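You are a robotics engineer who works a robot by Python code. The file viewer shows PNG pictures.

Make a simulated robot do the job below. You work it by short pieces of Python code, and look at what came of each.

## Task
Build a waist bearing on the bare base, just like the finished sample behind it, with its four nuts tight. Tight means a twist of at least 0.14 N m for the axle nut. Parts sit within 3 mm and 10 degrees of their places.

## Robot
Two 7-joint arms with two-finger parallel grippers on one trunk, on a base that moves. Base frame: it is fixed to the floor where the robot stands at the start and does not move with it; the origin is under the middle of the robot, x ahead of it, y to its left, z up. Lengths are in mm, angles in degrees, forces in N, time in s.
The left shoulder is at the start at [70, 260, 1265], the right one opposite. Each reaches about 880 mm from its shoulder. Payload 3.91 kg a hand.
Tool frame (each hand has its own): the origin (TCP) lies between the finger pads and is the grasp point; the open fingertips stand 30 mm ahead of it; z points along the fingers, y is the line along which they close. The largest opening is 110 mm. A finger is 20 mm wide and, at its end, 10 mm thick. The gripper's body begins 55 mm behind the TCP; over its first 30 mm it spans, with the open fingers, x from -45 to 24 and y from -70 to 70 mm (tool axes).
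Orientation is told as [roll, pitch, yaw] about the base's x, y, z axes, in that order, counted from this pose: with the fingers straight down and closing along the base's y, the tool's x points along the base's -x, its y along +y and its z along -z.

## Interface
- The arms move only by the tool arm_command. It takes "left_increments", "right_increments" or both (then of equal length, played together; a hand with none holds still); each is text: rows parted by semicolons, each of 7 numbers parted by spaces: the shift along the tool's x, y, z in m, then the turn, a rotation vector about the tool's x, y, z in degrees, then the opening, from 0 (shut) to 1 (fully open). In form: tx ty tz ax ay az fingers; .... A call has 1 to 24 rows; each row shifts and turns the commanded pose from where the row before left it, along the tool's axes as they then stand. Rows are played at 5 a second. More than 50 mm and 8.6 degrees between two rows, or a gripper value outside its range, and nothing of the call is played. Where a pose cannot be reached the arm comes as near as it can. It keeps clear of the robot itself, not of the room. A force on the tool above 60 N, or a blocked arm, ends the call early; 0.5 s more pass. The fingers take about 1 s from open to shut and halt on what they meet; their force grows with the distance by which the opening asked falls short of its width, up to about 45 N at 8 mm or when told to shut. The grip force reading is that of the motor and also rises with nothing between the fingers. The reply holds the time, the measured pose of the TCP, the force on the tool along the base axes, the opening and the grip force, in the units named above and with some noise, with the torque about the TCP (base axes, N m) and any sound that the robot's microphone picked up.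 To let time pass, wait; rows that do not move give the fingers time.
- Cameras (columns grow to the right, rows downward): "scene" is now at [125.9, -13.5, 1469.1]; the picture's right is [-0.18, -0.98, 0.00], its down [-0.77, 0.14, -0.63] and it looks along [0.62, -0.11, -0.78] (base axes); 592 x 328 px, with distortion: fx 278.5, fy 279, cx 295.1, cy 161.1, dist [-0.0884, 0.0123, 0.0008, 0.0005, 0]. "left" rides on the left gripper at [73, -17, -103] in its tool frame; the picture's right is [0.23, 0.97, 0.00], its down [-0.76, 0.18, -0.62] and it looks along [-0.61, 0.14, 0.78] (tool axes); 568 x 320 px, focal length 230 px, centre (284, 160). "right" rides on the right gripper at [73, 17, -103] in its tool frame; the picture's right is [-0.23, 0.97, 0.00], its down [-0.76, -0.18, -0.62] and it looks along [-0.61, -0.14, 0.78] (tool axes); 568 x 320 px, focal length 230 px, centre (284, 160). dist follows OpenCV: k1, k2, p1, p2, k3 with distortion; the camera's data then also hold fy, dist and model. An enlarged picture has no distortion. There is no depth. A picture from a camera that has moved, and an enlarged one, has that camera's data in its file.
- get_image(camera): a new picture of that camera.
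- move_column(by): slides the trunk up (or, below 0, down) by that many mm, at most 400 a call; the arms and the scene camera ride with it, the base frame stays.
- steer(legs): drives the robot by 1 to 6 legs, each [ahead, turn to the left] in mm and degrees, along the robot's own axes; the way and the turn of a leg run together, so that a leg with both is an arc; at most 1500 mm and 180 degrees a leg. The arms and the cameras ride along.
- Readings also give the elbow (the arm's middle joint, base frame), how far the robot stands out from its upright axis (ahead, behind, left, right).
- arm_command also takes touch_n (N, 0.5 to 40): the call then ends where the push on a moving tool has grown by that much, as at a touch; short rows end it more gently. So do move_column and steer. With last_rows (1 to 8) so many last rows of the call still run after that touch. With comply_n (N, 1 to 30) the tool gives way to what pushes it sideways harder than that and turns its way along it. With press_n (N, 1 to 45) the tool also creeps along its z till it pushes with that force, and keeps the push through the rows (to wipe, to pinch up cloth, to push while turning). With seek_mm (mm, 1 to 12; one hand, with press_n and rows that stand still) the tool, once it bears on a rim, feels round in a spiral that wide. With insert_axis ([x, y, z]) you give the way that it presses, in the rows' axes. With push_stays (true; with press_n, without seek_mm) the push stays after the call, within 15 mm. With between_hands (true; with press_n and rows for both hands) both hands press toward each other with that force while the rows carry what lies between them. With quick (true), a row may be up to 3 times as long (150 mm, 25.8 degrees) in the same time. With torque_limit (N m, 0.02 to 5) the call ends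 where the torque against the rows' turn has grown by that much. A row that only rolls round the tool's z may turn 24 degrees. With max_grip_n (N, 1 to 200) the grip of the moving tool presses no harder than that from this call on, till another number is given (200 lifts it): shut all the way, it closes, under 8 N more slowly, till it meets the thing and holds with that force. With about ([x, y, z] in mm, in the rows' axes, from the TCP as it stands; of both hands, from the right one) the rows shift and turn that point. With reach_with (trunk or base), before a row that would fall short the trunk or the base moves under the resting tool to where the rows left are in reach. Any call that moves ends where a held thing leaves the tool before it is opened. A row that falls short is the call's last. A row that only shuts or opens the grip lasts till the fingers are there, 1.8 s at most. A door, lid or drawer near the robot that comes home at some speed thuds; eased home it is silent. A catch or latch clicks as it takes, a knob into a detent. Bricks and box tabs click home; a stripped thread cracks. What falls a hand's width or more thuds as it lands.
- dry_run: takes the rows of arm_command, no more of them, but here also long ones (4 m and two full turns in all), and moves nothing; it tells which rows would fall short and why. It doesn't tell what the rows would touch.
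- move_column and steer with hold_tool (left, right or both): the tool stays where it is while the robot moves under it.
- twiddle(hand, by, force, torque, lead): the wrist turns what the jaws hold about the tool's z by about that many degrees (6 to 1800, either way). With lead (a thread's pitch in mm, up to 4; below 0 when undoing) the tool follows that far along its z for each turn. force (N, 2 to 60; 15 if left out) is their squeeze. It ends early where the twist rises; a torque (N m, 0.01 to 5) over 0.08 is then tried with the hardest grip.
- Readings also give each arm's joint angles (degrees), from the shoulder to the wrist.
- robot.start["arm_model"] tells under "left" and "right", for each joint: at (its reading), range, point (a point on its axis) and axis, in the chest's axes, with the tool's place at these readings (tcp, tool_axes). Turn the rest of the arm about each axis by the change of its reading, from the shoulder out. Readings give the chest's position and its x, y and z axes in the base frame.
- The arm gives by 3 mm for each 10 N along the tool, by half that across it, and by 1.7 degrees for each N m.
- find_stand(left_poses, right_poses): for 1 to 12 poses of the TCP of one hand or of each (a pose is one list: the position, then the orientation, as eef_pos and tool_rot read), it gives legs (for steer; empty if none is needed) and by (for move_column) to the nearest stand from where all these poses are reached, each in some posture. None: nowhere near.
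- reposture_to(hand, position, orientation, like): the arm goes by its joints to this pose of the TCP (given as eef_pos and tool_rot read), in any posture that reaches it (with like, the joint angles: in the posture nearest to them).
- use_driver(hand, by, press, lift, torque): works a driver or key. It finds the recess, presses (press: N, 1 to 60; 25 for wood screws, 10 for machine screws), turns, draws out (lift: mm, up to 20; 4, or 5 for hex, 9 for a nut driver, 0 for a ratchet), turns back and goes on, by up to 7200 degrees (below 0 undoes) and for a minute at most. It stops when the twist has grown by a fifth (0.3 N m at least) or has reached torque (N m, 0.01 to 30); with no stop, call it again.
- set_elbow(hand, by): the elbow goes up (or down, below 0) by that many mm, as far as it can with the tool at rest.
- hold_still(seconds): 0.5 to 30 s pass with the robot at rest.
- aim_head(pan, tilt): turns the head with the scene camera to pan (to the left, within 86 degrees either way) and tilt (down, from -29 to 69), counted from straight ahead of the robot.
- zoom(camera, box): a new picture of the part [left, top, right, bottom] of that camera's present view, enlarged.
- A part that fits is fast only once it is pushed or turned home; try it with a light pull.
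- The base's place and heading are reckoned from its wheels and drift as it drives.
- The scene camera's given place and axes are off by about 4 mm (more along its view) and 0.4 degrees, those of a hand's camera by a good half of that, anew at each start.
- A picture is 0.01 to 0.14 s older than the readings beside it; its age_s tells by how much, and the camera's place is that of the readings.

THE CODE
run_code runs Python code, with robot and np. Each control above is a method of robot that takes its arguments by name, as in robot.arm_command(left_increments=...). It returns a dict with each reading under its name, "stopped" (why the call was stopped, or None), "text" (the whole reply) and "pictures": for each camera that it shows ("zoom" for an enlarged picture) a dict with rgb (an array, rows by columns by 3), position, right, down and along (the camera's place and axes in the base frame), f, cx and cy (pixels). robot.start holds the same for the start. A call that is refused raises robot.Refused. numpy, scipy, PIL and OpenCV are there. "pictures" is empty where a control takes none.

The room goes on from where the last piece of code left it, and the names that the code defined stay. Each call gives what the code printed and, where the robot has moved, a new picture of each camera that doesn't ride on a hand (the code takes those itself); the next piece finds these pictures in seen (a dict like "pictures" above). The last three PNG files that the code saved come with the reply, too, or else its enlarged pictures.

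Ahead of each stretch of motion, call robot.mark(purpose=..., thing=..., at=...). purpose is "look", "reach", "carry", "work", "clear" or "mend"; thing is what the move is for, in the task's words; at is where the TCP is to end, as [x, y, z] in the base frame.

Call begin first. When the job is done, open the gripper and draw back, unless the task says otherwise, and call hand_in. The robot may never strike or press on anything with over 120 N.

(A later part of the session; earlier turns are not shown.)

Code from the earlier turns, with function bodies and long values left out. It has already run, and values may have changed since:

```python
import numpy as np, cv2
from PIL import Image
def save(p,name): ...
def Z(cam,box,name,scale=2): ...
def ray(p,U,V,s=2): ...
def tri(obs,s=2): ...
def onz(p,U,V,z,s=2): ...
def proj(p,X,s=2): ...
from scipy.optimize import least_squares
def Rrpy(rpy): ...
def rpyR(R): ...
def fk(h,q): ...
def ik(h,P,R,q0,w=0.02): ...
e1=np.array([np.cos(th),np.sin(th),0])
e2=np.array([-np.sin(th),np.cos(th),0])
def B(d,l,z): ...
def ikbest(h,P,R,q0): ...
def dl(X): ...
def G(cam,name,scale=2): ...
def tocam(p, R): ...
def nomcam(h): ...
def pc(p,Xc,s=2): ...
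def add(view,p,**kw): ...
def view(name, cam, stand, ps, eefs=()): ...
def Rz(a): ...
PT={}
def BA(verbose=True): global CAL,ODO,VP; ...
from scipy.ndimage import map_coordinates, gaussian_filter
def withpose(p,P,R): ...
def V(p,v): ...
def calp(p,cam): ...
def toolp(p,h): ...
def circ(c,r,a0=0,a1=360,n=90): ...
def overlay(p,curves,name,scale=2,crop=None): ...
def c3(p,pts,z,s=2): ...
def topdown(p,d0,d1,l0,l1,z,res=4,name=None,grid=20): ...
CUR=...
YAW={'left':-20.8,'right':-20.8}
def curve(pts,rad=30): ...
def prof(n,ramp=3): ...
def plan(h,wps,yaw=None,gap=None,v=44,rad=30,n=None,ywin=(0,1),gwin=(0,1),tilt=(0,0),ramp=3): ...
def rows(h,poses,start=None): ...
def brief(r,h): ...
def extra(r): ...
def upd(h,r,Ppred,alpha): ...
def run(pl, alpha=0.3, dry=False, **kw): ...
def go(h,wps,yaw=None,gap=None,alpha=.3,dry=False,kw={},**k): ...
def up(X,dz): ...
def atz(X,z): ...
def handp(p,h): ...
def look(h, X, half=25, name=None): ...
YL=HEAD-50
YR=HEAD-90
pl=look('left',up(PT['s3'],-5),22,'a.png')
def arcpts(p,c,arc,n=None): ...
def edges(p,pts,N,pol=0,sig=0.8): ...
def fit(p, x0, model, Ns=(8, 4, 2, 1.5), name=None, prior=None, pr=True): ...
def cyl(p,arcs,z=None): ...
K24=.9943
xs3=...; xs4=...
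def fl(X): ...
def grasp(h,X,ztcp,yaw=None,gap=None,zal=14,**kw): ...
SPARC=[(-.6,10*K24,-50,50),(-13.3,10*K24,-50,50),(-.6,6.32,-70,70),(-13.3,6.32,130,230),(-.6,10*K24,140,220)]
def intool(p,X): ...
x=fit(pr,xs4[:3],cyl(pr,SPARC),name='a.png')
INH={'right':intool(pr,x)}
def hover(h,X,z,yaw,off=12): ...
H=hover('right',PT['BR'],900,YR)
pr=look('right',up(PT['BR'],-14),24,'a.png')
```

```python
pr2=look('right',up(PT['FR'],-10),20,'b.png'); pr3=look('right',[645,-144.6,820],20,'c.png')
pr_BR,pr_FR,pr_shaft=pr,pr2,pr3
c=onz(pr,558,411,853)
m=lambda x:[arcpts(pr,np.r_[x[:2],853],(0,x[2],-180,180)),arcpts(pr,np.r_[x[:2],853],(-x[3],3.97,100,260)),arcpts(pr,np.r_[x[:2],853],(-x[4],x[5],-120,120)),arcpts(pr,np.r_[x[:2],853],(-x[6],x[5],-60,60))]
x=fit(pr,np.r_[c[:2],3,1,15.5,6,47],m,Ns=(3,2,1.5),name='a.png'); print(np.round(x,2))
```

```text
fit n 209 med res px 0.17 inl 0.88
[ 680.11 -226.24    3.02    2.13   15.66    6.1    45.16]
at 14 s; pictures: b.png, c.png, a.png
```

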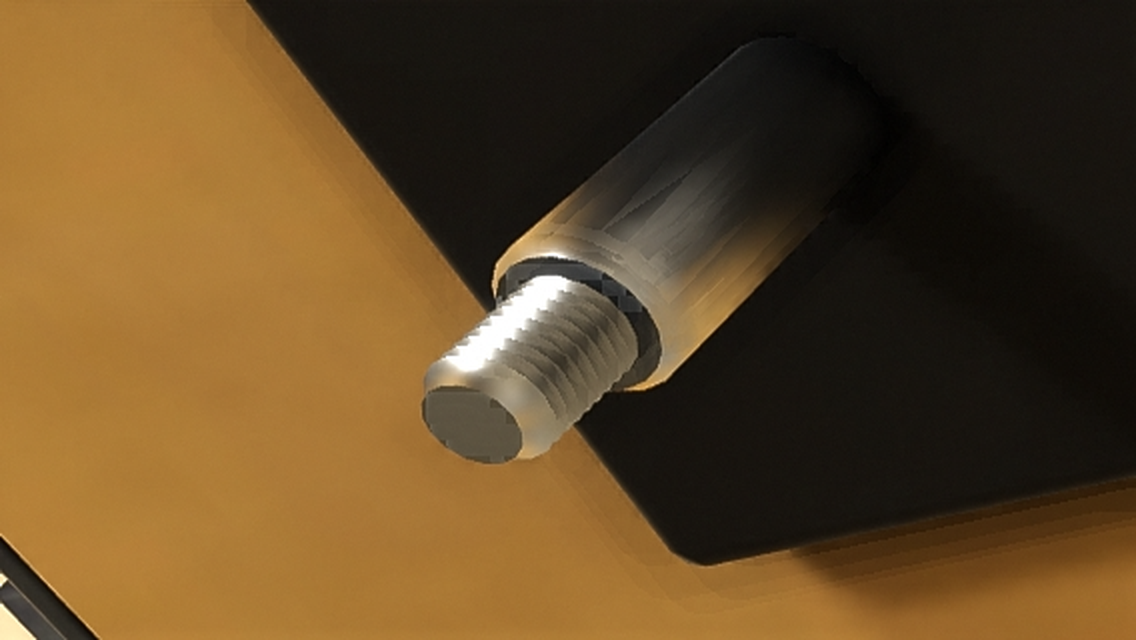

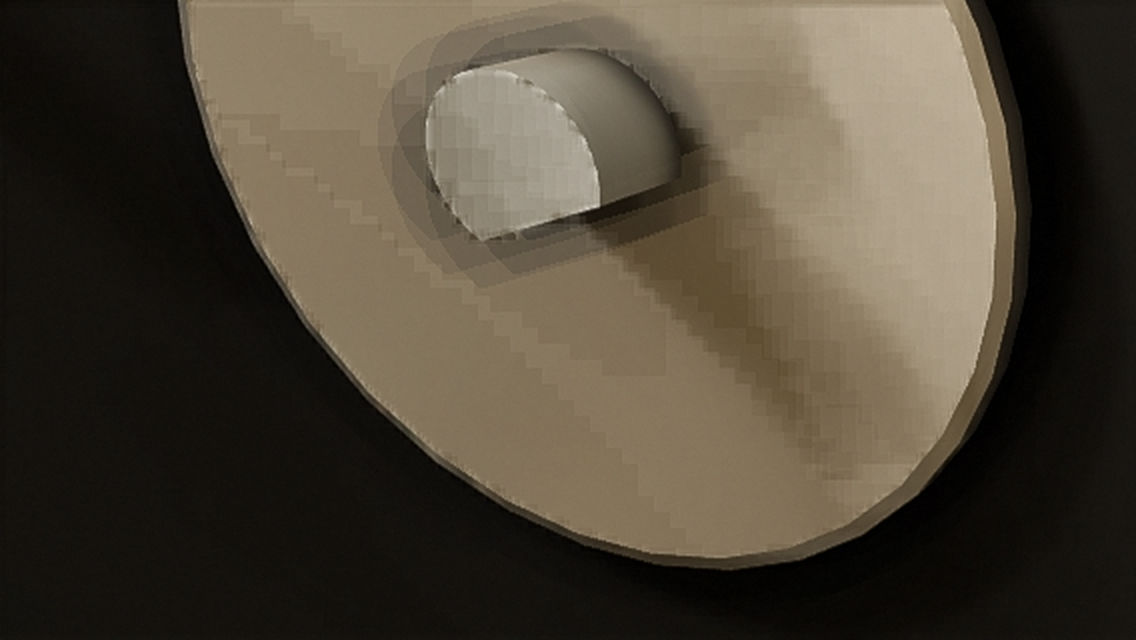

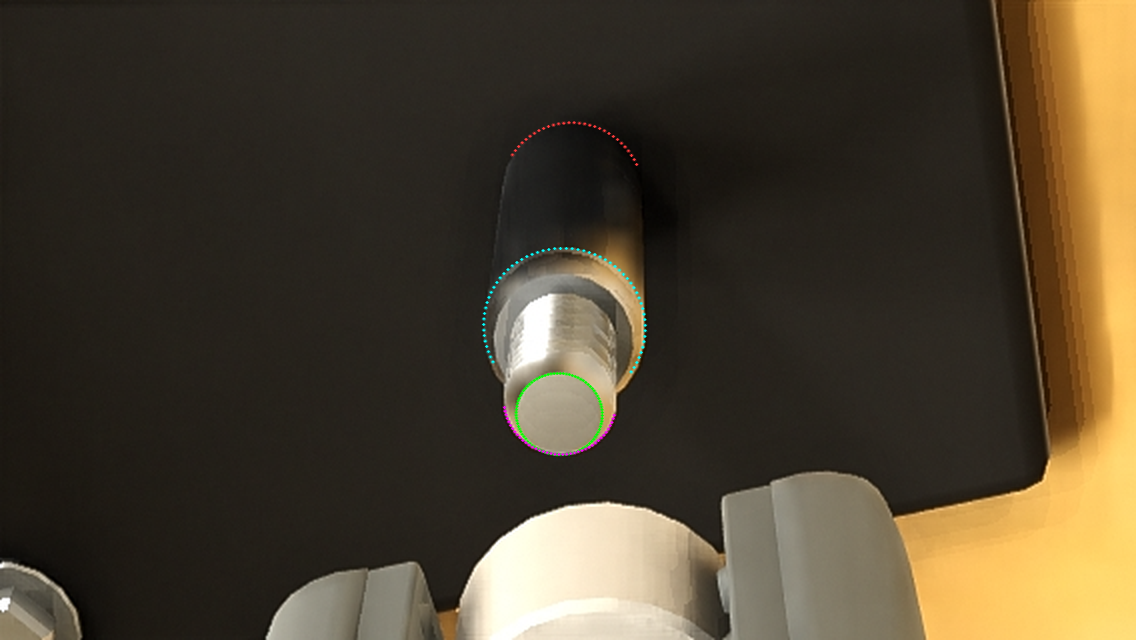

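```python
def onzf(p,U,V,z,s=2):
    o,d=ray(p,U,V,s); return o+d*(z-o[2])/d[2]
def tip(p,uv,z=853,name=None):
    c=onzf(p,*uv,z); m=lambda x:[arcpts(p,np.r_[x[:2],z],(0,2.97,-180,180))]
    x=fit(p,c[:2],m,Ns=(2,1.2),name=name); return proj(p,np.r_[x,z])
uB=tip(pr_BR,(558,412)); uF=tip(pr_FR,(472,425),name='a.png'); print(uB,uF)
for z in (852,853,854,855):
    a,b=onzf(pr_BR,*uB,z),onzf(pr_FR,*uF,z); print(z,dl(a),dl(b),np.linalg.norm(a-b))
for z in (823,825):
    a,b=onzf(pr_shaft,483,242,z),onzf(pr_shaft,599,206,z); print(dl(a),dl(b),np.degrees(np.arctan2((b-a)@e2,(b-a)@e1)), c3(pr_shaft,[(483,242),(599,206),(425,135),(490,69),(570,115),(440,190)],z))
for z in (811,813): print(c3(pr_shaft,[(181,0),(250,240),(440,455),(655,553),(915,480),(990,300),(975,70)],z))
print(dl(CUR['right'][0]),rpyR(CUR['right'][1]))
```

```text
fit n 90 med res px 0.19 inl 0.82
   fit n 90 med res px 0.09 inl 1.0
[559.15088568 414.1104481 ] [472.18952854 425.0258321 ]
852 [715.8  33.4 852. ] [589.3  32.7 852. ] 126.51410993968321
853 [716.   33.8 853. ] [590.3  33.1 853. ] 125.67503874946588
854 [716.1  34.2 854. ] [591.3  33.5 854. ] 124.83596755924856
855 [716.2  34.6 855. ] [592.2  34.  855. ] 123.99689636903112
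[646.8  93.1 823. ] [655.   93.3 823. ] 1.0112408481295239 (array([ 641.87, -144.46,  823.  ]), np.float64(5.13), array([ 0.01, -0.02,  0.03, -0.04,  0.04, -0.02]))
[647.8  93.2 825. ] [655.8  93.3 825. ] 1.0112408481296735 (array([ 642.75, -144.79,  825.  ]), np.float64(5.07), array([ 0.01, -0.02,  0.03, -0.04,  0.04, -0.02]))
(array([ 642.68, -144.58,  811.  ]), np.float64(25.67), array([-0.11,  0.29, -0.19, -0.11,  0.31, -0.24,  0.06]))
(array([ 643.5 , -144.89,  813.  ]), np.float64(25.4), array([-0.11,  0.28, -0.19, -0.11,  0.3 , -0.24,  0.06]))
[717.   23.3 899.9] [  -0.2    0.4 -110.9]
at 14 s; pictures: a.png
```

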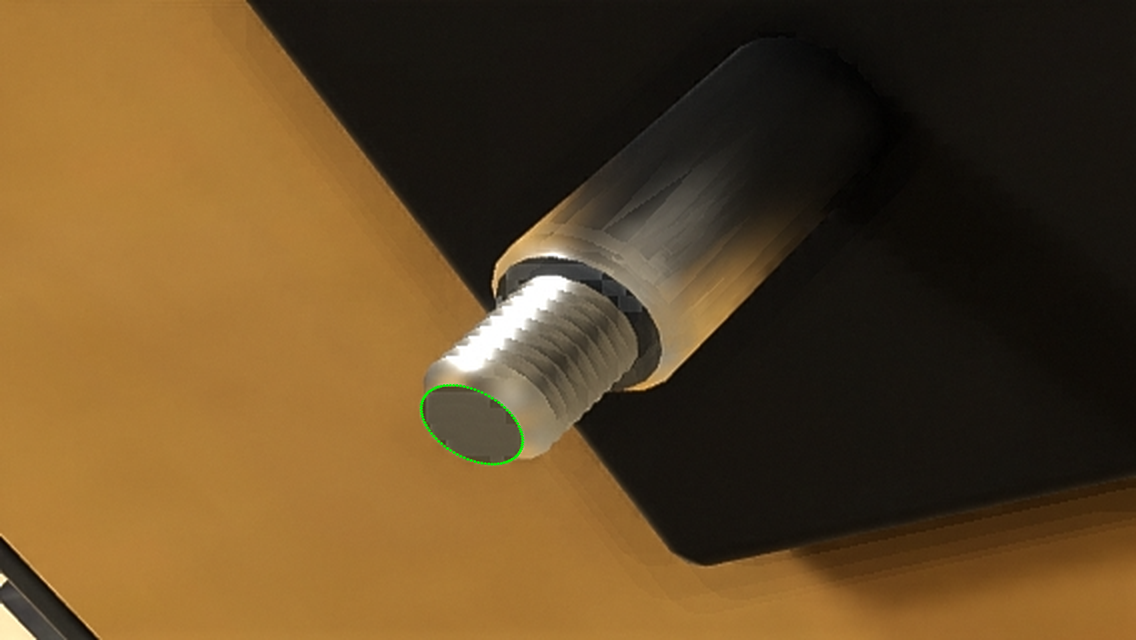

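```python
def insert(h,axis,zbot_tool,ztip,zseat,yaw=None,over=1.0,touch=10,v=5,clear=3,keep=.5,**kw):
    # axis: xy of the axle; held part's axis at INH[h] (tool), its bottom zbot_tool ahead of TCP
    y=YAW[h] if yaw is None else yaw; t=rpyR(CUR[h][1])[:2]*keep; R=Rrpy([t[0],t[1],y]); off=R@np.array([INH[h][0],INH[h][1],zbot_tool])
    A=atz(axis,ztip+clear)-off; Bm=atz(axis,zseat-over)-off
    ps,y=plan(h,[A,Bm],y,None,v=v,rad=4,tilt=t,ramp=1,ywin=(0,.3))
    if len(ps)>22: ps,y=plan(h,[A,Bm],y,None,n=22,rad=4,tilt=t,ramp=1,ywin=(0,.3))
    return run({h:(ps+[ps[-1]]*2,y)},alpha=.2,touch_n=touch,**kw)
aBR=onzf(pr_BR,*uB,853.6)
r=insert('right',aBR,33.7,853.6,808.5)
pr=look('right',up(CUR['right'][0],-20),26,'a.png')
```

```text
right t 17.0 stop: None | dl [717.1  35.2 842.4] rot [0.2, -0.1, -111.0] F [0.2, 0.3, 0.8] T [0.01, -0.01, 0.0] gap 18.7 gf 45.1 q [96.2, 1.6, -113.0, 85.2, -67.8, 7.8, -95.8]
   rows 16 read-pred [1.3 0.7 1.2]
   >> left_mean force: [-0.07, -0.61, 0.13]
   >> right_mean force: [-0.08, 0.36, 0.35]
   >> right joints allow a turn about the tool's z of: [270.0, -90.0]
at 17 s; pictures: scene, a.png
```

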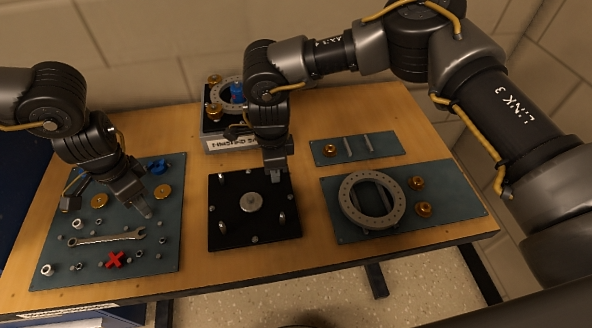

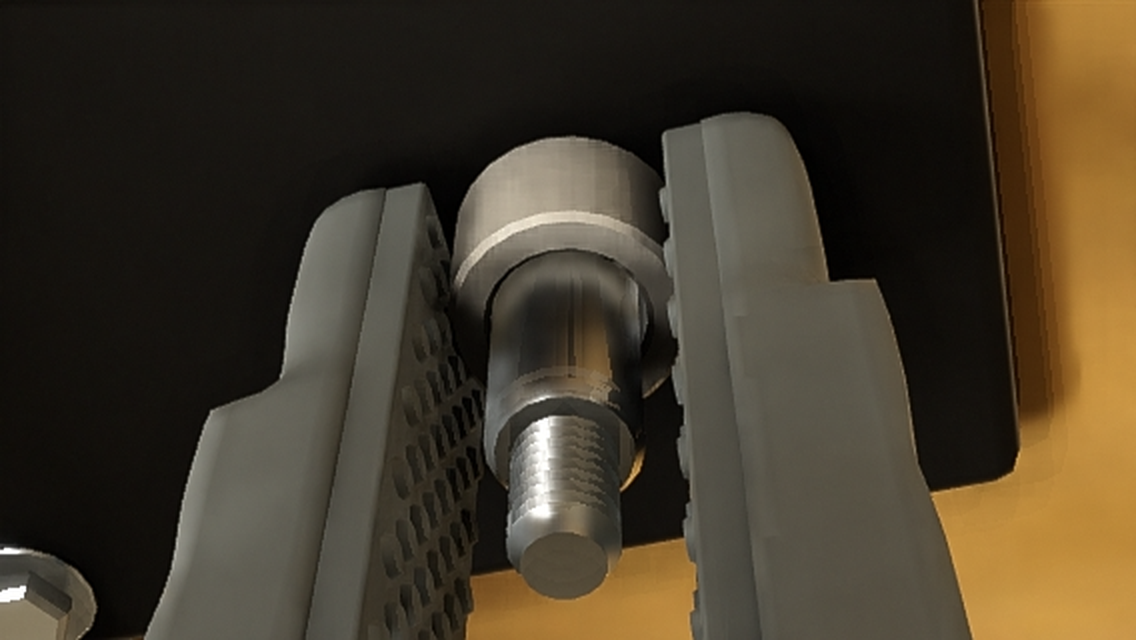

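```python
def tipdepth(p,uv,xy):
    P,R=p['tool']; o,d=ray(p,*uv); o=R.T@(o-P); d=R.T@d; t=((np.array(xy[:2])-o[:2])@d[:2])/(d[:2]@d[:2]); return o+t*d
u=tip(pr,(564,566),z=CUR['right'][0][2]+12); t=tipdepth(pr,u,INH['right']); print(u,t,'spacer bottom below tip',33.7-t[2])
def release(h,gap):
    P,R=CUR[h]; return run({h:([(P,R,gap)],YAW[h])},alpha=.1)
if 33.7-t[2]>42.5:
    robot.mark(purpose='clear',thing='spacer',at=fl(atz(CUR['right'][0],900)))
    release('right',38)
    robot.mark(purpose='reach',thing='roller',at=fl(atz(PT['r3'],842)))
    go('right',[atz(CUR['right'][0],905),atz(PT['r3'],905),atz(PT['r3'],878)],YR,40,alpha=.5,rad=18)
    pr=look('right',up(PT['r3'],-8),28,'a.png')
```

```text
fit n 88 med res px 0.17 inl 0.98
[564.0171247  566.36204636] [ -0.1645254   -0.22484435 -10.94220955] spacer bottom below tip 44.642209546912994
right t 17.8 stop: None | dl [717.3  35.3 842.2] rot [0.2, -0.2, -111.0] F [-0.1, 0.0, 0.1] T [0.0, 0.05, 0.02] gap 37.8 gf 0.1 q [96.2, 1.5, -113.0, 85.2, -67.8, 7.8, -95.9]
   rows 1 read-pred [1.2 0.5 0.8]
   >> left_mean force: [0.29, -0.1, -0.05]
   >> right_mean force: [-0.11, 0.05, 0.14]
   >> right joints allow a turn about the tool's z of: [270.0, -90.0]
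right t 20.0 stop: None | dl [ 776.1 -119.1  877.6] rot [-0.2, 0.3, -111.0] F [0.2, -0.2, 0.0] T [-0.02, -0.03, -0.03] gap 39.5 gf 0.0 q [102.3, 18.2, -119.9, 84.6, -64.9, 14.2, -113.5]
   rows 9 read-pred [ 0.3 -0.3 -0.4]
   >> right joints allow a turn about the tool's z of: [290.0, -70.0]
at 20 s; pictures: scene, a.png
```

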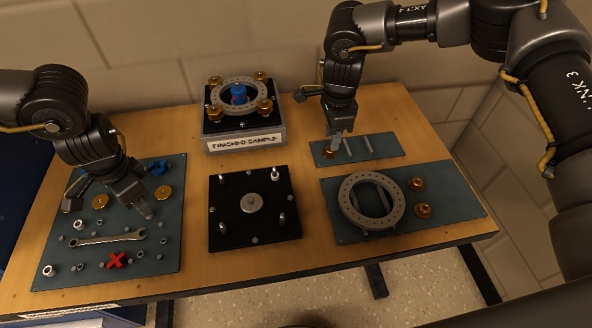

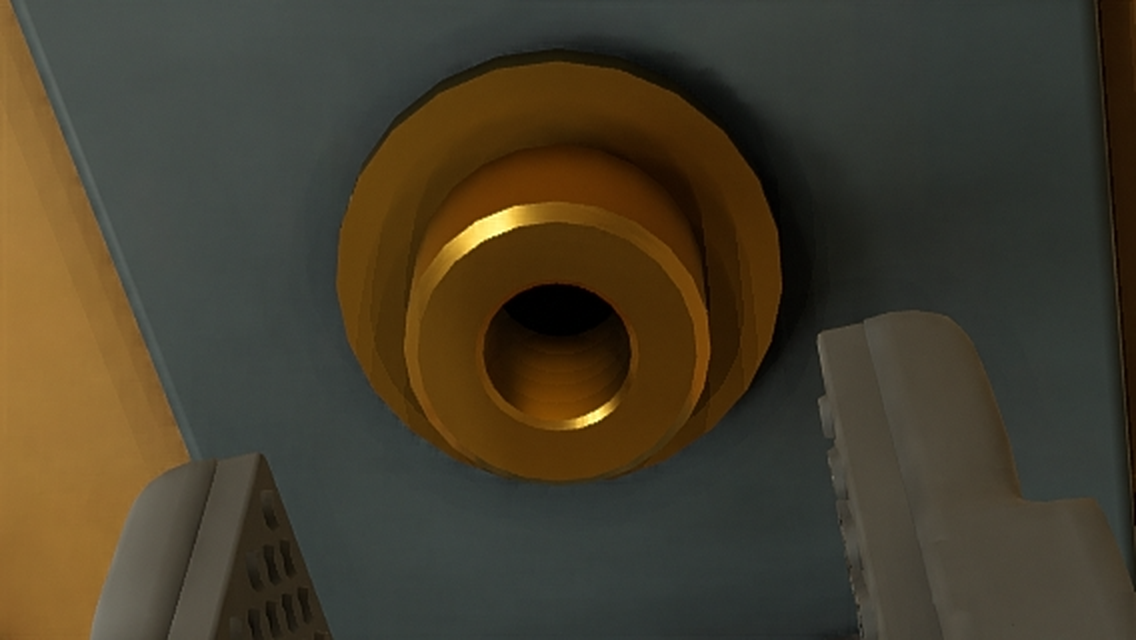

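```python
c=onzf(pr,557,354,822)
m=lambda x:[arcpts(pr,x[:3],(-x[3],13*K24,-180,180)),arcpts(pr,x[:3],(-x[4],20*K24,-115,115)),arcpts(pr,x[:3],(-.6,x[5],-70,70)),arcpts(pr,x[:3],(-x[6],20*K24,-50,50))]
x=fit(pr,np.r_[c,1,14,6.3,17],m,Ns=(5,3,2,1.5),name='b.png'); print(np.round(x,2),dl(x[:3])); xr3=x[:3]
SPFULL=[(-.6,10*K24,-180,180),(-13.3,10*K24,-70,70),(-.6,6.32,-70,70),(-13.3,6.32,130,230)]
pl=look('left',up(xs3[:3],-5),22); x=fit(pl,xs3[:3],cyl(pl,SPFULL)); print(dl(x)); xs3=x
robot.mark(purpose='reach',thing='spacer',at=fl(atz(xs3,xs3[2]+20)))
grasp('left',xs3,xs3[2]+20)
pl=look('left',up(CUR['left'][0],-26),22)
x=fit(pl,xs3,cyl(pl,SPARC),name='a.png'); INH['left']=intool(pl,x); print(dl(x),np.round(INH['left'],2))
```

```text
fit n 200 med res px 0.14 inl 0.96
[ 680.44 -389.37  822.96    1.27   14.02    6.24   17.28] [ 775.  -118.3  823. ]
   fit n 185 med res px 0.15 inl 0.94
[663.2 332.6 819.2]
left t 21.9 stop: None | dl [663.4 333.4 839. ] rot [-0.2, -0.1, -70.8] F [0.0, 0.1, 0.9] T [0.03, -0.02, 0.04] gap 18.2 gf 44.9 q [102.5, 34.5, -125.0, 112.4, -60.2, -0.4, 114.6]
   rows 6 read-pred [ 0.4  0.7 -0.2]
   >> left_mean force: [0.32, 0.09, 0.11]
   >> right_mean force: [0.05, -0.03, -0.09]
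   >> left joints allow a turn about the tool's z of: [290.0, -60.0]
   fit n 129 med res px 0.15 inl 0.97
[663.  332.9 819. ] [ 0.26 -0.   20.19]
at 22 s; pictures: scene, b.png, a.png
```

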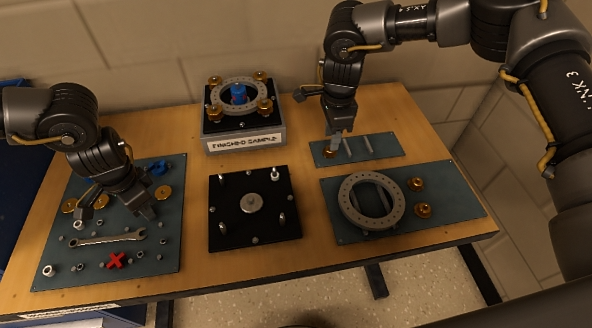

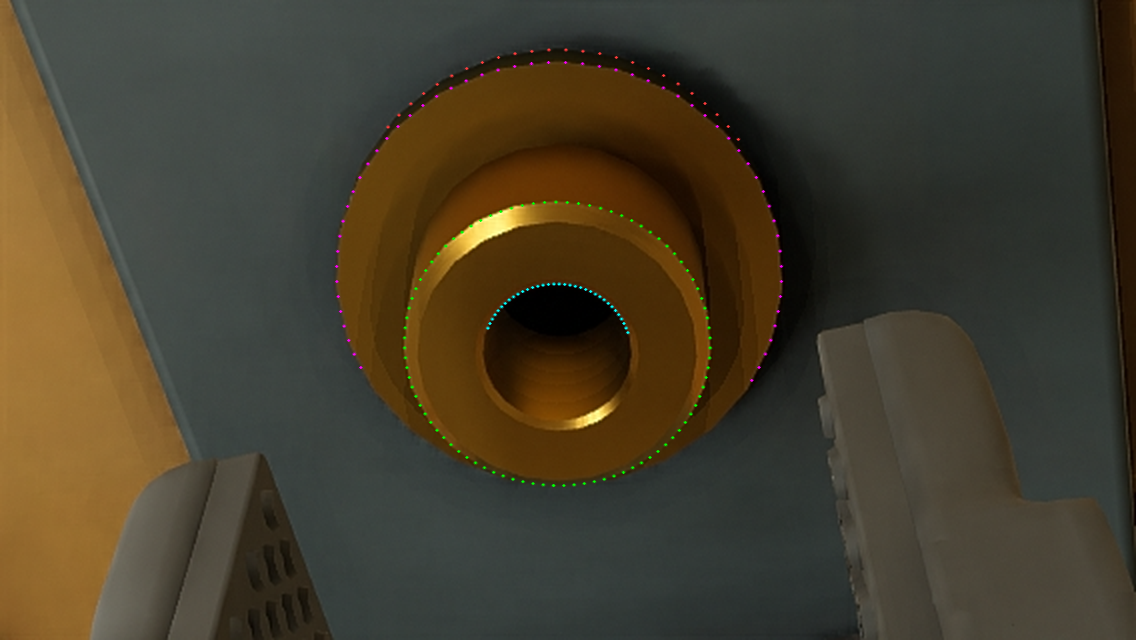

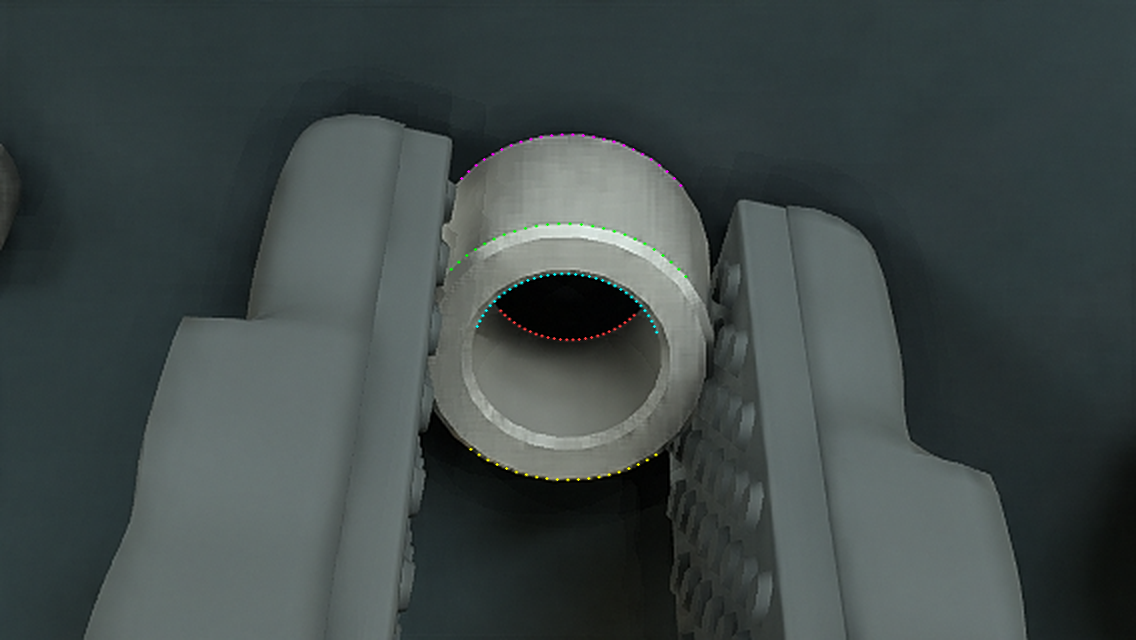

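```python
def score(p,curves):
    if 'gx' not in p:
        im=gaussian_filter(p['rgb'].astype(float),(1,1,0)); p['gy'],p['gx']=np.gradient(im,axis=(0,1))
    tot=0;n=0
    for c in curves:
        uv=proj(p,c,1); t=np.gradient(uv,axis=0); t/=np.linalg.norm(t,axis=1)[:,None]; iu=np.round(uv-.5).astype(int)
        ok=(iu[:,0]>=0)&(iu[:,1]>=0)&(iu[:,0]<p['gx'].shape[1])&(iu[:,1]<p['gx'].shape[0]); iu=iu[ok];t=t[ok]
        g=np.linalg.norm(-t[:,1:2]*p['gx'][iu[:,1],iu[:,0]]+t[:,0:1]*p['gy'][iu[:,1],iu[:,0]],axis=1); tot+=np.minimum(g,12).sum(); n+=len(c)
    return tot/n
def coarse(p,X,arcs,R=3.5,st=.25):
    cs=cyl(p,arcs)(X); best=(-1,None)
    for dx in np.arange(-R,R+.01,st):
        for dy in np.arange(-R,R+.01,st):
            sc=score(p,[c+[dx,dy,0] for c in cs])
            if sc>best[0]: best=(sc,np.array(X[:3])+[dx,dy,0])
    return best[1]
ZT=853.3
STUD={k:atz(PT[k],ZT) for k in('FL','FR','BL','BR')}
TIPARC=[(0,2.97,-180,180),(-15.6,6.05,-100,100)]
def findtip(h,k,arcs=TIPARC):
    p=look(h,up(STUD[k],-6),15); c=coarse(p,STUD[k],arcs)
    x=fit(p,c[:2],cyl(p,[arcs[0]],ZT),Ns=(2,1.2),pr=False); X=np.r_[x,ZT]
    return p,X,overlay(p,cyl(p,arcs)(X),None,1)
def atheight(p,X,z):
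    o=p['position']; return o+(X-o)*(z-o[2])/(X[2]-o[2])
def locate(h,k,others,name='a.png',arcs=TIPARC,oarcs=None):
    p,X,im=findtip(h,k,arcs); ims=[im]; zs=[]
    for o in others:
        p2,X2,im=findtip(h,o,oarcs or arcs); ims.append(im)
        D=125.16*(1.41421 if np.linalg.norm(STUD[k]-STUD[o])>150 else 1); zc=p['position'][2]
        zs.append(zc-(zc-ZT)*D/np.linalg.norm(X-X2))
    z=np.mean(zs) if zs else ZT; X=atheight(p,X,z); Image.fromarray(np.hstack(ims)).save(name)
    print(k,'tip z from spacing',np.round(zs,2),'->',dl(X),'map',dl(STUD[k]),'in tool',np.round(intool(p,X),2)); return X
def visible(h):
    p0=handp(dict(f=229.6,cx=284.,cy=160.),h); return {k:np.round(proj(p0,v,1)).tolist() for k,v in STUD.items()}
robot.mark(purpose='carry',thing='spacer onto the back left axle',at=fl(atz(STUD['BL'],842)))
go('left',[atz(CUR['left'][0],912),hover('left',STUD['BL'],912,YL,4)],YL,alpha=.5,rad=45)
print(visible('left')); G('left','b.png');
```

```text
left t 24.2 stop: None | dl [716.8 156.3 912.7] rot [-0.2, 0.0, -70.8] F [0.4, -0.7, 0.2] T [-0.02, -0.02, -0.01] gap 18.2 gf 45.4 q [107.3, 9.4, -116.2, 95.4, -65.0, 15.0, 125.5]
   rows 9 read-pred [-1.7 -0.   0.7]
   >> left joints allow a turn about the tool's z of: [310.0, -50.0]
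{'FL': [128.0, -96.0], 'FR': [29.0, 66.0], 'BL': [284.0, 100.0], 'BR': [179.0, 174.0]}
b.png {'position': [686.3, -48.1, 1015.7], 'right': [0.8451, 0.5345, -0.007], 'down': [0.4216, -0.6585, 0.6233], 'along': [0.3286, -0.5297, -0.7819], 'f': 229.6, 'cx': 284.0, 'cy': 160.0, 'age_s': 0.108}
taken
at 24 s; pictures: scene, b.png
```

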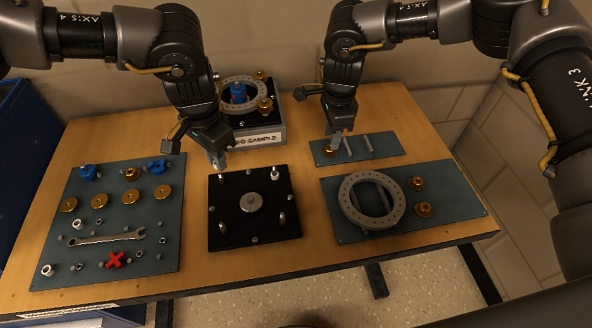

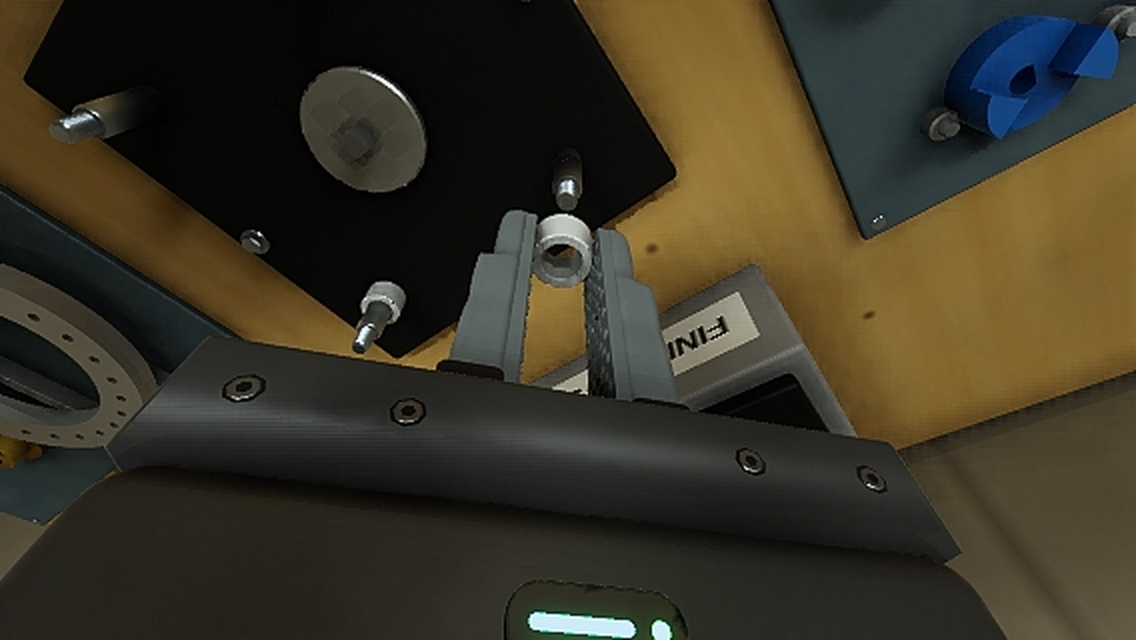

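```python
aBL=locate('left','BL',['FR','BR'])
pl_shaft=look('left',[645,-144.6,820],20,'b.png')
```

```text
BL tip z from spacing [852.92 853.05] -> [716.7 159.1 853. ] map [715.8 160.  853.3] in tool [ 2.46  1.15 59.36]
at 24 s; pictures: a.png, b.png
```

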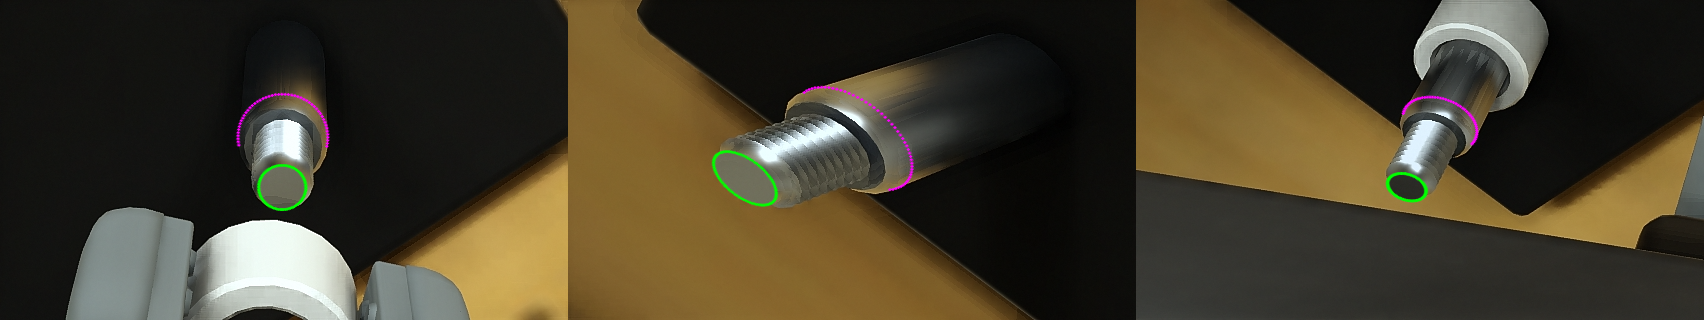

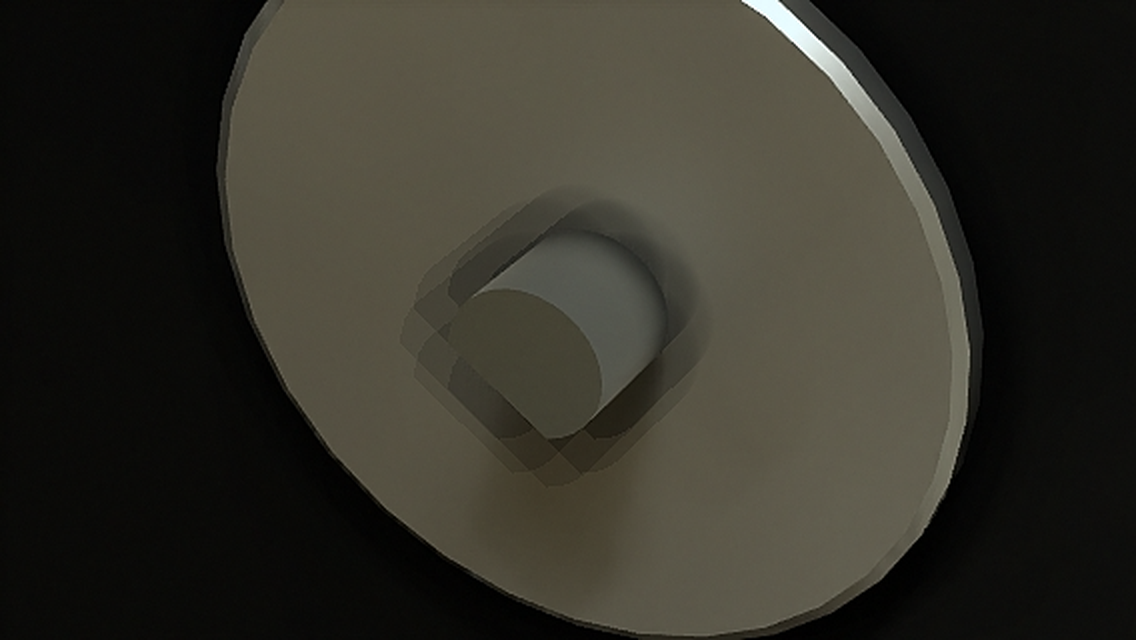

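```python
def seated(h,zbot,name='b.png'):
    p=look(h,up(CUR[h][0],-14),28); X=CUR[h][0]+CUR[h][1]@np.array([INH[h][0],INH[h][1],zbot]); 
    return p
def depthcheck(h,zbot,expect,name='b.png'):
    P,R=CUR[h]; X=P+R@np.array([INH[h][0],INH[h][1],zbot-expect]); p=look(h,up(X,-12),28)
    c=coarse(p,X,[(0,2.97,-180,180)],R=2.5); x=fit(p,c[:2],cyl(p,[(0,2.97,-180,180)],X[2]),Ns=(2,1.2),name=name,pr=False)
    t=tipdepth(p,proj(p,np.r_[x,X[2]]),INH[h]); print('tip in tool',np.round(t,2),'part bottom below tip',round(zbot-t[2],2),'expected',expect); return zbot-t[2]
zb_=INH['left'][2]+14
r=insert('left',aBL,zb_,aBL[2],aBL[2]-45)
dep=depthcheck('left',zb_,45)
def tospacer(k):
    X=atz(PT[k],819.2)
    robot.mark(purpose='reach',thing='spacer',at=fl(atz(X,839)))
    go('left',[atz(CUR['left'][0],908),atz(X,908),atz(X,875)],YL,32,alpha=.5,rad=20)
    p=look('left',up(X,-5),22); c=coarse(p,X,SPFULL,R=4,st=.5); x=fit(p,c,cyl(p,SPFULL),Ns=(4,2,1.5),name='a.png'); print(k,dl(x)); return x
if not r['stopped'] and dep>43:
    robot.mark(purpose='clear',thing='spacer',at=fl(atz(CUR['left'][0],908)))
    release('left',32)
    xs=tospacer('s2')
```

```text
left t 27.7 stop: None | dl [716.  159.1 841.9] rot [-0.1, 0.1, -70.8] F [-3.3, 0.0, 5.9] T [-0.05, 0.13, 0.02] gap 18.2 gf 44.5 q [100.4, 8.1, -120.2, 92.4, -61.0, 9.3, 123.9]
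   rows 17 read-pred [-0.8  0.5  0.7]
   >> left_mean force: [-3.29, 0.09, 3.9]
   >> right_mean force: [0.06, -0.12, 0.23]
   >> left joints allow a turn about the tool's z of: [300.0, -50.0]
tip in tool [  0.18  -0.43 -10.6 ] part bottom below tip 44.79 expected 45
left t 29.1 stop: None | dl [716.3 159.1 841.8] rot [-0.2, 0.1, -70.8] F [0.3, 0.0, 0.0] T [0.01, 0.01, -0.03] gap 32.4 gf 0.1 q [100.4, 8.1, -120.1, 92.5, -61.0, 9.3, 124.0]
   rows 1 read-pred [-0.3  0.3  0.5]
   >> left_mean force: [-0.3, -0.1, 0.35]
   >> right_mean force: [0.03, -0.24, 0.04]
   >> left joints allow a turn about the tool's z of: [300.0, -50.0]
left t 32.2 stop: None | dl [657.  489.3 875. ] rot [0.3, -0.1, -70.8] F [-0.2, 0.1, -0.6] T [0.02, 0.02, 0.0] gap 32.4 gf 0.0 q [111.0, 55.4, -127.8, 109.0, -67.1, 4.4, 90.6]
   rows 13 read-pred [ 1.3 -0.5  0. ]
   >> left joints allow a turn about the tool's z of: [260.0, -80.0]
   fit n 185 med res px 0.14 inl 0.97
s2 [658.8 491.9 820.2]
at 32 s; pictures: scene, b.png, a.png
```

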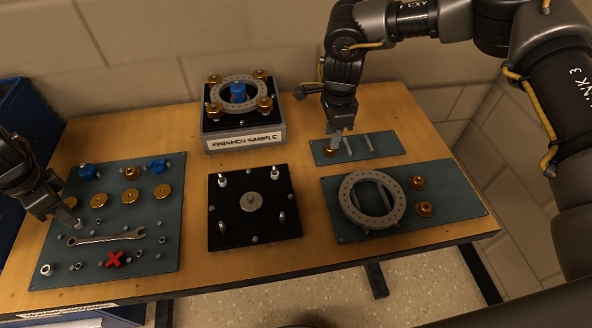

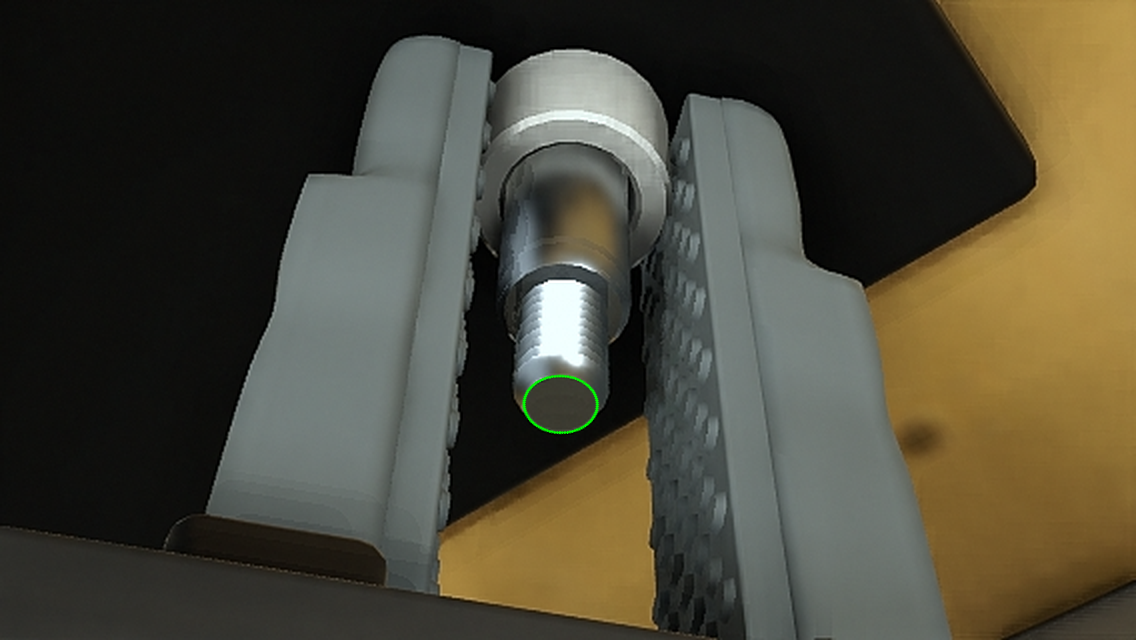

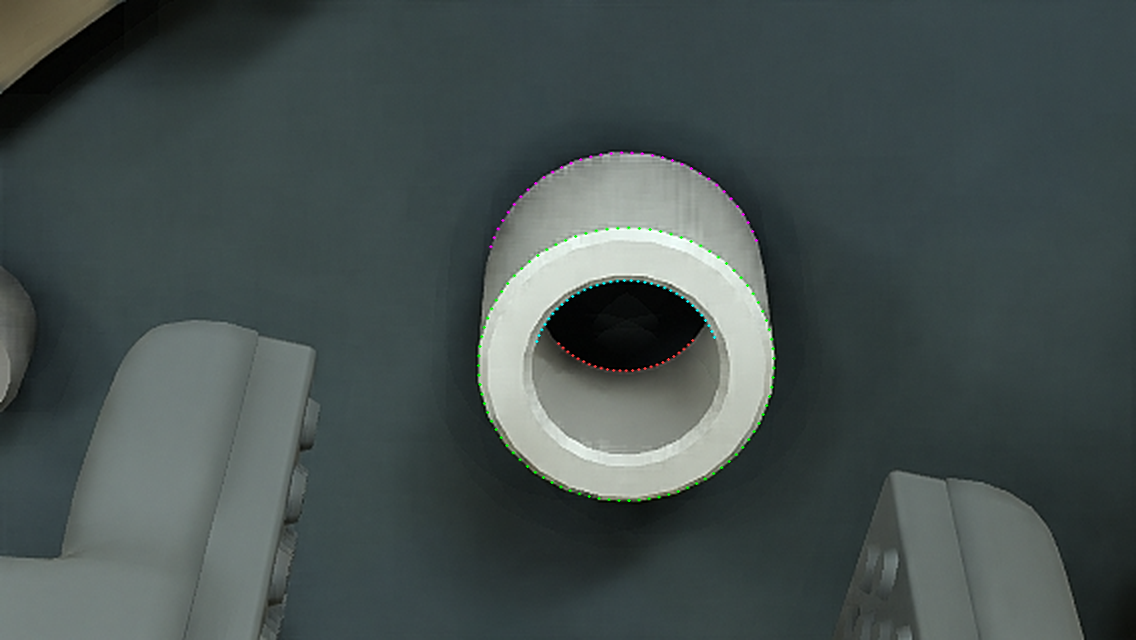

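```python
def getspacer(xs):
    grasp('left',xs,xs[2]+20)
    p=look('left',up(CUR['left'][0],-26),22); x=fit(p,xs,cyl(p,SPARC)); INH['left']=intool(p,x); print('in hand',np.round(INH['left'],2))
getspacer(xs)
robot.mark(purpose='carry',thing='spacer onto the front right axle',at=fl(atz(STUD['FR'],842)))
wp=[atz(CUR['left'][0],912),hover('left',STUD['FR'],912,YL,4)]
r=go('left',wp,YL,rad=60,dry=True)
if 'every row is in reach' in r['text']:
    go('left',wp,YL,alpha=.5,rad=60); print(visible('left')); G('left','b.png')
```

```text
left t 34.1 stop: None | dl [661.7 490.4 839.8] rot [0.3, -0.1, -70.8] F [-0.1, 0.0, 0.1] T [0.01, 0.01, 0.0] gap 18.2 gf 44.8 q [104.9, 55.1, -126.2, 105.9, -64.7, 1.5, 88.3]
   rows 6 read-pred [ 2.1 -2.5 -0.4]
   >> left_mean force: [0.01, 0.03, -0.07]
   >> right_mean force: [0.27, -0.07, 0.0]
   >> left joints allow a turn about the tool's z of: [260.0, -80.0]
   fit n 128 med res px 0.17 inl 0.93
in hand [ 0.67  0.07 21.48]
15 rows; every row is in reach
left t 37.5 stop: None | dl [593.4  32.9 912. ] rot [0.0, 0.2, -71.3] F [-0.1, 0.2, 0.1] T [-0.02, 0.03, 0.0] gap 18.2 gf 45.1 q [105.4, -6.4, -105.0, 106.5, -69.7, 10.2, 152.2]
   rows 15 read-pred [0.  1.8 0. ]
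   >> left joints allow a turn about the tool's z of: [320.0, -20.0]
{'FL': [464.0, -31.0], 'FR': [282.0, 101.0], 'BL': [497.0, 128.0], 'BR': [357.0, 193.0]}
b.png {'position': [524.9, -117.2, 1016.2], 'right': [0.8503, 0.5262, 0.0007], 'down': [0.4124, -0.6672, 0.6203], 'along': [0.3269, -0.5272, -0.7843], 'f': 229.6, 'cx': 284.0, 'cy': 160.0, 'age_s': 0.121}
taken
at 38 s; pictures: scene, b.png
```

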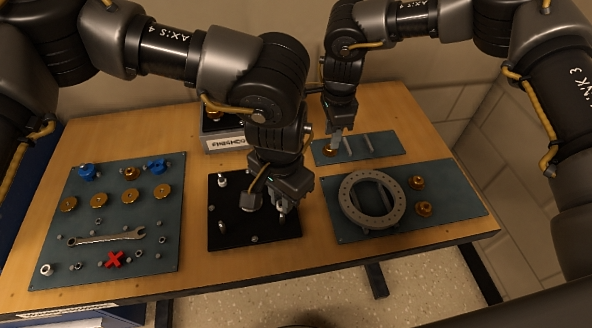

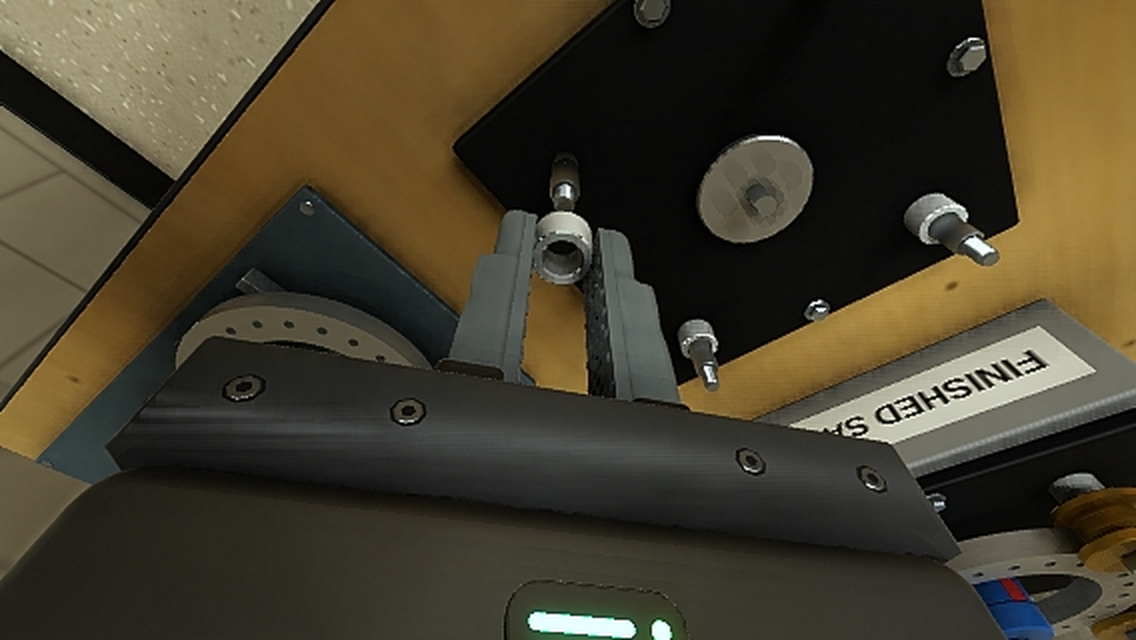

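```python
aFR=locate('left','FR',['BL','BR'])
def inhand(h,arcs,half=22,name='b.png'):
    P,R=CUR[h]; X=P+R@INH[h]; p=look(h,up(X,-6),half); x=fit(p,X,cyl(p,arcs),Ns=(5,3,2,1.5),name=name); t=intool(p,x); print('in hand',np.round(t,2),'was',np.round(INH[h],2)); return t
t=inhand('left',SPARC)
```

```text
FR tip z from spacing [852.9  853.02] -> [593.4  33.3 853. ] map [591.5  34.4 853.3] in tool [ 0.88  0.52 59.04]
   fit n 124 med res px 0.28 inl 0.8
in hand [ 0.74  0.05 21.44] was [ 0.67  0.07 21.48]
at 38 s; pictures: a.png, b.png
```

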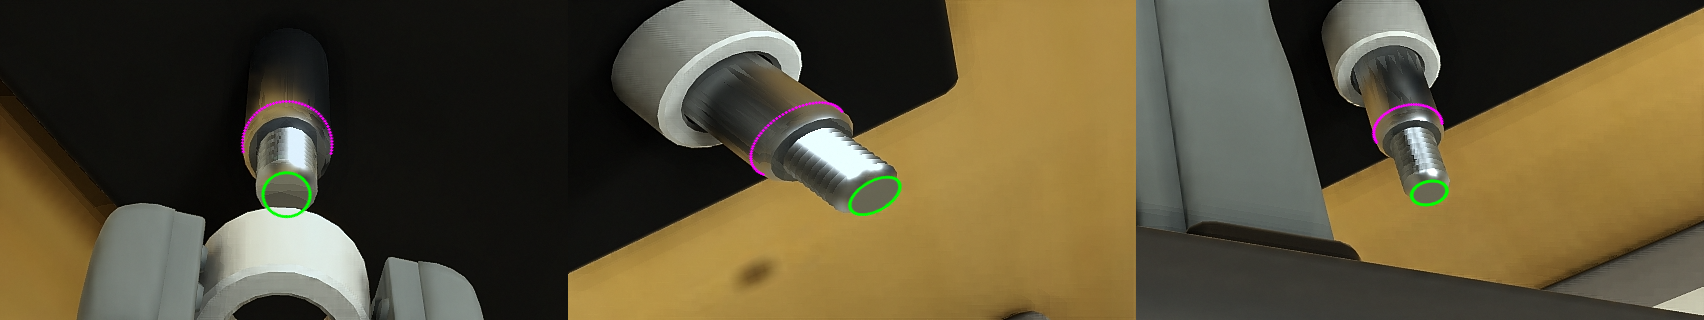

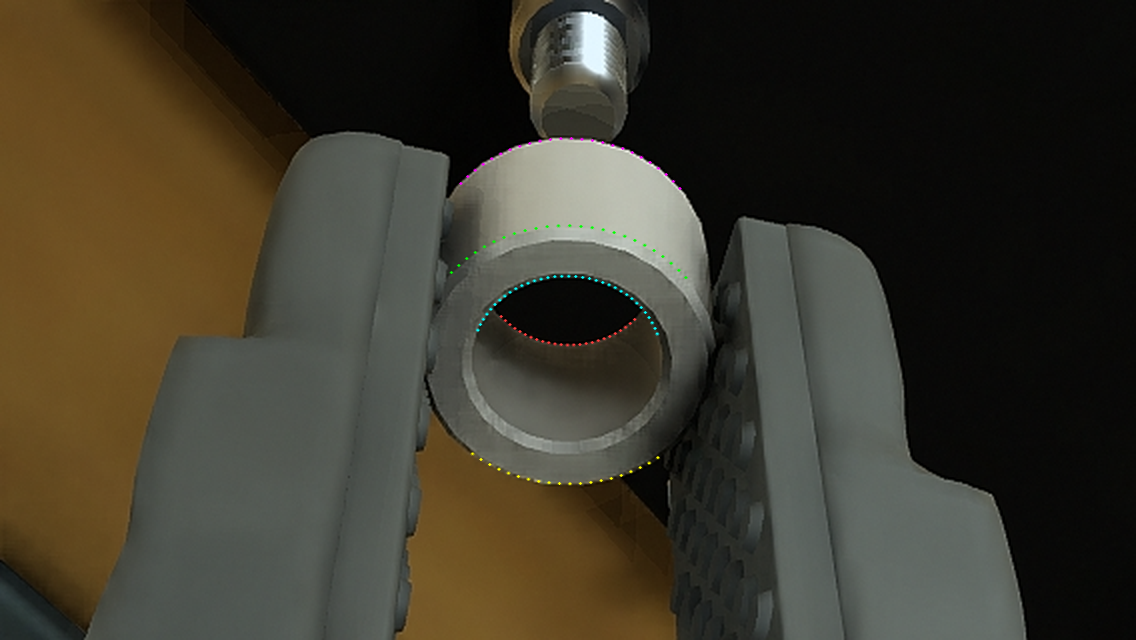

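```python
zb_=INH['left'][2]+14
r=insert('left',aFR,zb_,aFR[2],aFR[2]-45,over=.6)
dep=depthcheck('left',zb_,45)
if not r['stopped'] and dep>43:
    robot.mark(purpose='clear',thing='spacer',at=fl(atz(CUR['left'][0],908)))
    release('left',32)
    PT['s1']=PT['s1']+B(1,2,0)
    xs=tospacer('s1')
```

```text
left t 41.1 stop: None | dl [592.1  33.1 844.7] rot [-0.1, 0.3, -71.5] F [-0.3, 0.8, -0.3] T [0.05, 0.01, 0.0] gap 18.2 gf 44.7 q [97.6, -7.8, -110.4, 103.2, -67.5, 2.7, 149.6]
   rows 17 read-pred [-1.5  1.   1.9]
   >> left_mean force: [-0.16, 0.28, 0.37]
   >> right_mean force: [0.05, -0.18, -0.1]
   >> left joints allow a turn about the tool's z of: [260.0, -20.0]
tip in tool [ 0.63 -0.13 -8.17] part bottom below tip 43.64 expected 45
left t 41.9 stop: None | dl [592.3  32.9 844.5] rot [-0.1, 0.3, -71.5] F [0.7, 1.0, -0.8] T [0.03, -0.01, 0.01] gap 32.5 gf 0.2 q [97.5, -7.8, -110.4, 103.1, -67.5, 2.7, 149.5]
   rows 1 read-pred [-1.1  0.6  1.3]
   >> left_mean force: [-0.2, 0.49, -0.27]
   >> right_mean force: [-0.07, -0.23, -0.01]
   >> left joints allow a turn about the tool's z of: [260.0, -20.0]
left t 45.6 stop: None | dl [554.1 530.  873.4] rot [0.0, -0.2, -70.5] F [0.9, -0.5, 0.4] T [0.01, -0.01, 0.0] gap 32.5 gf 0.1 q [110.4, 74.3, -120.5, 125.1, -77.8, -1.7, 89.5]
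   rows 16 read-pred [-3.1  2.2 -1.6]
   >> left joints allow a turn about the tool's z of: [260.0, -80.0]
   fit n 185 med res px 0.14 inl 0.92
s1 [560.  528.5 819.1]
at 46 s; pictures: scene, b.png, a.png
```

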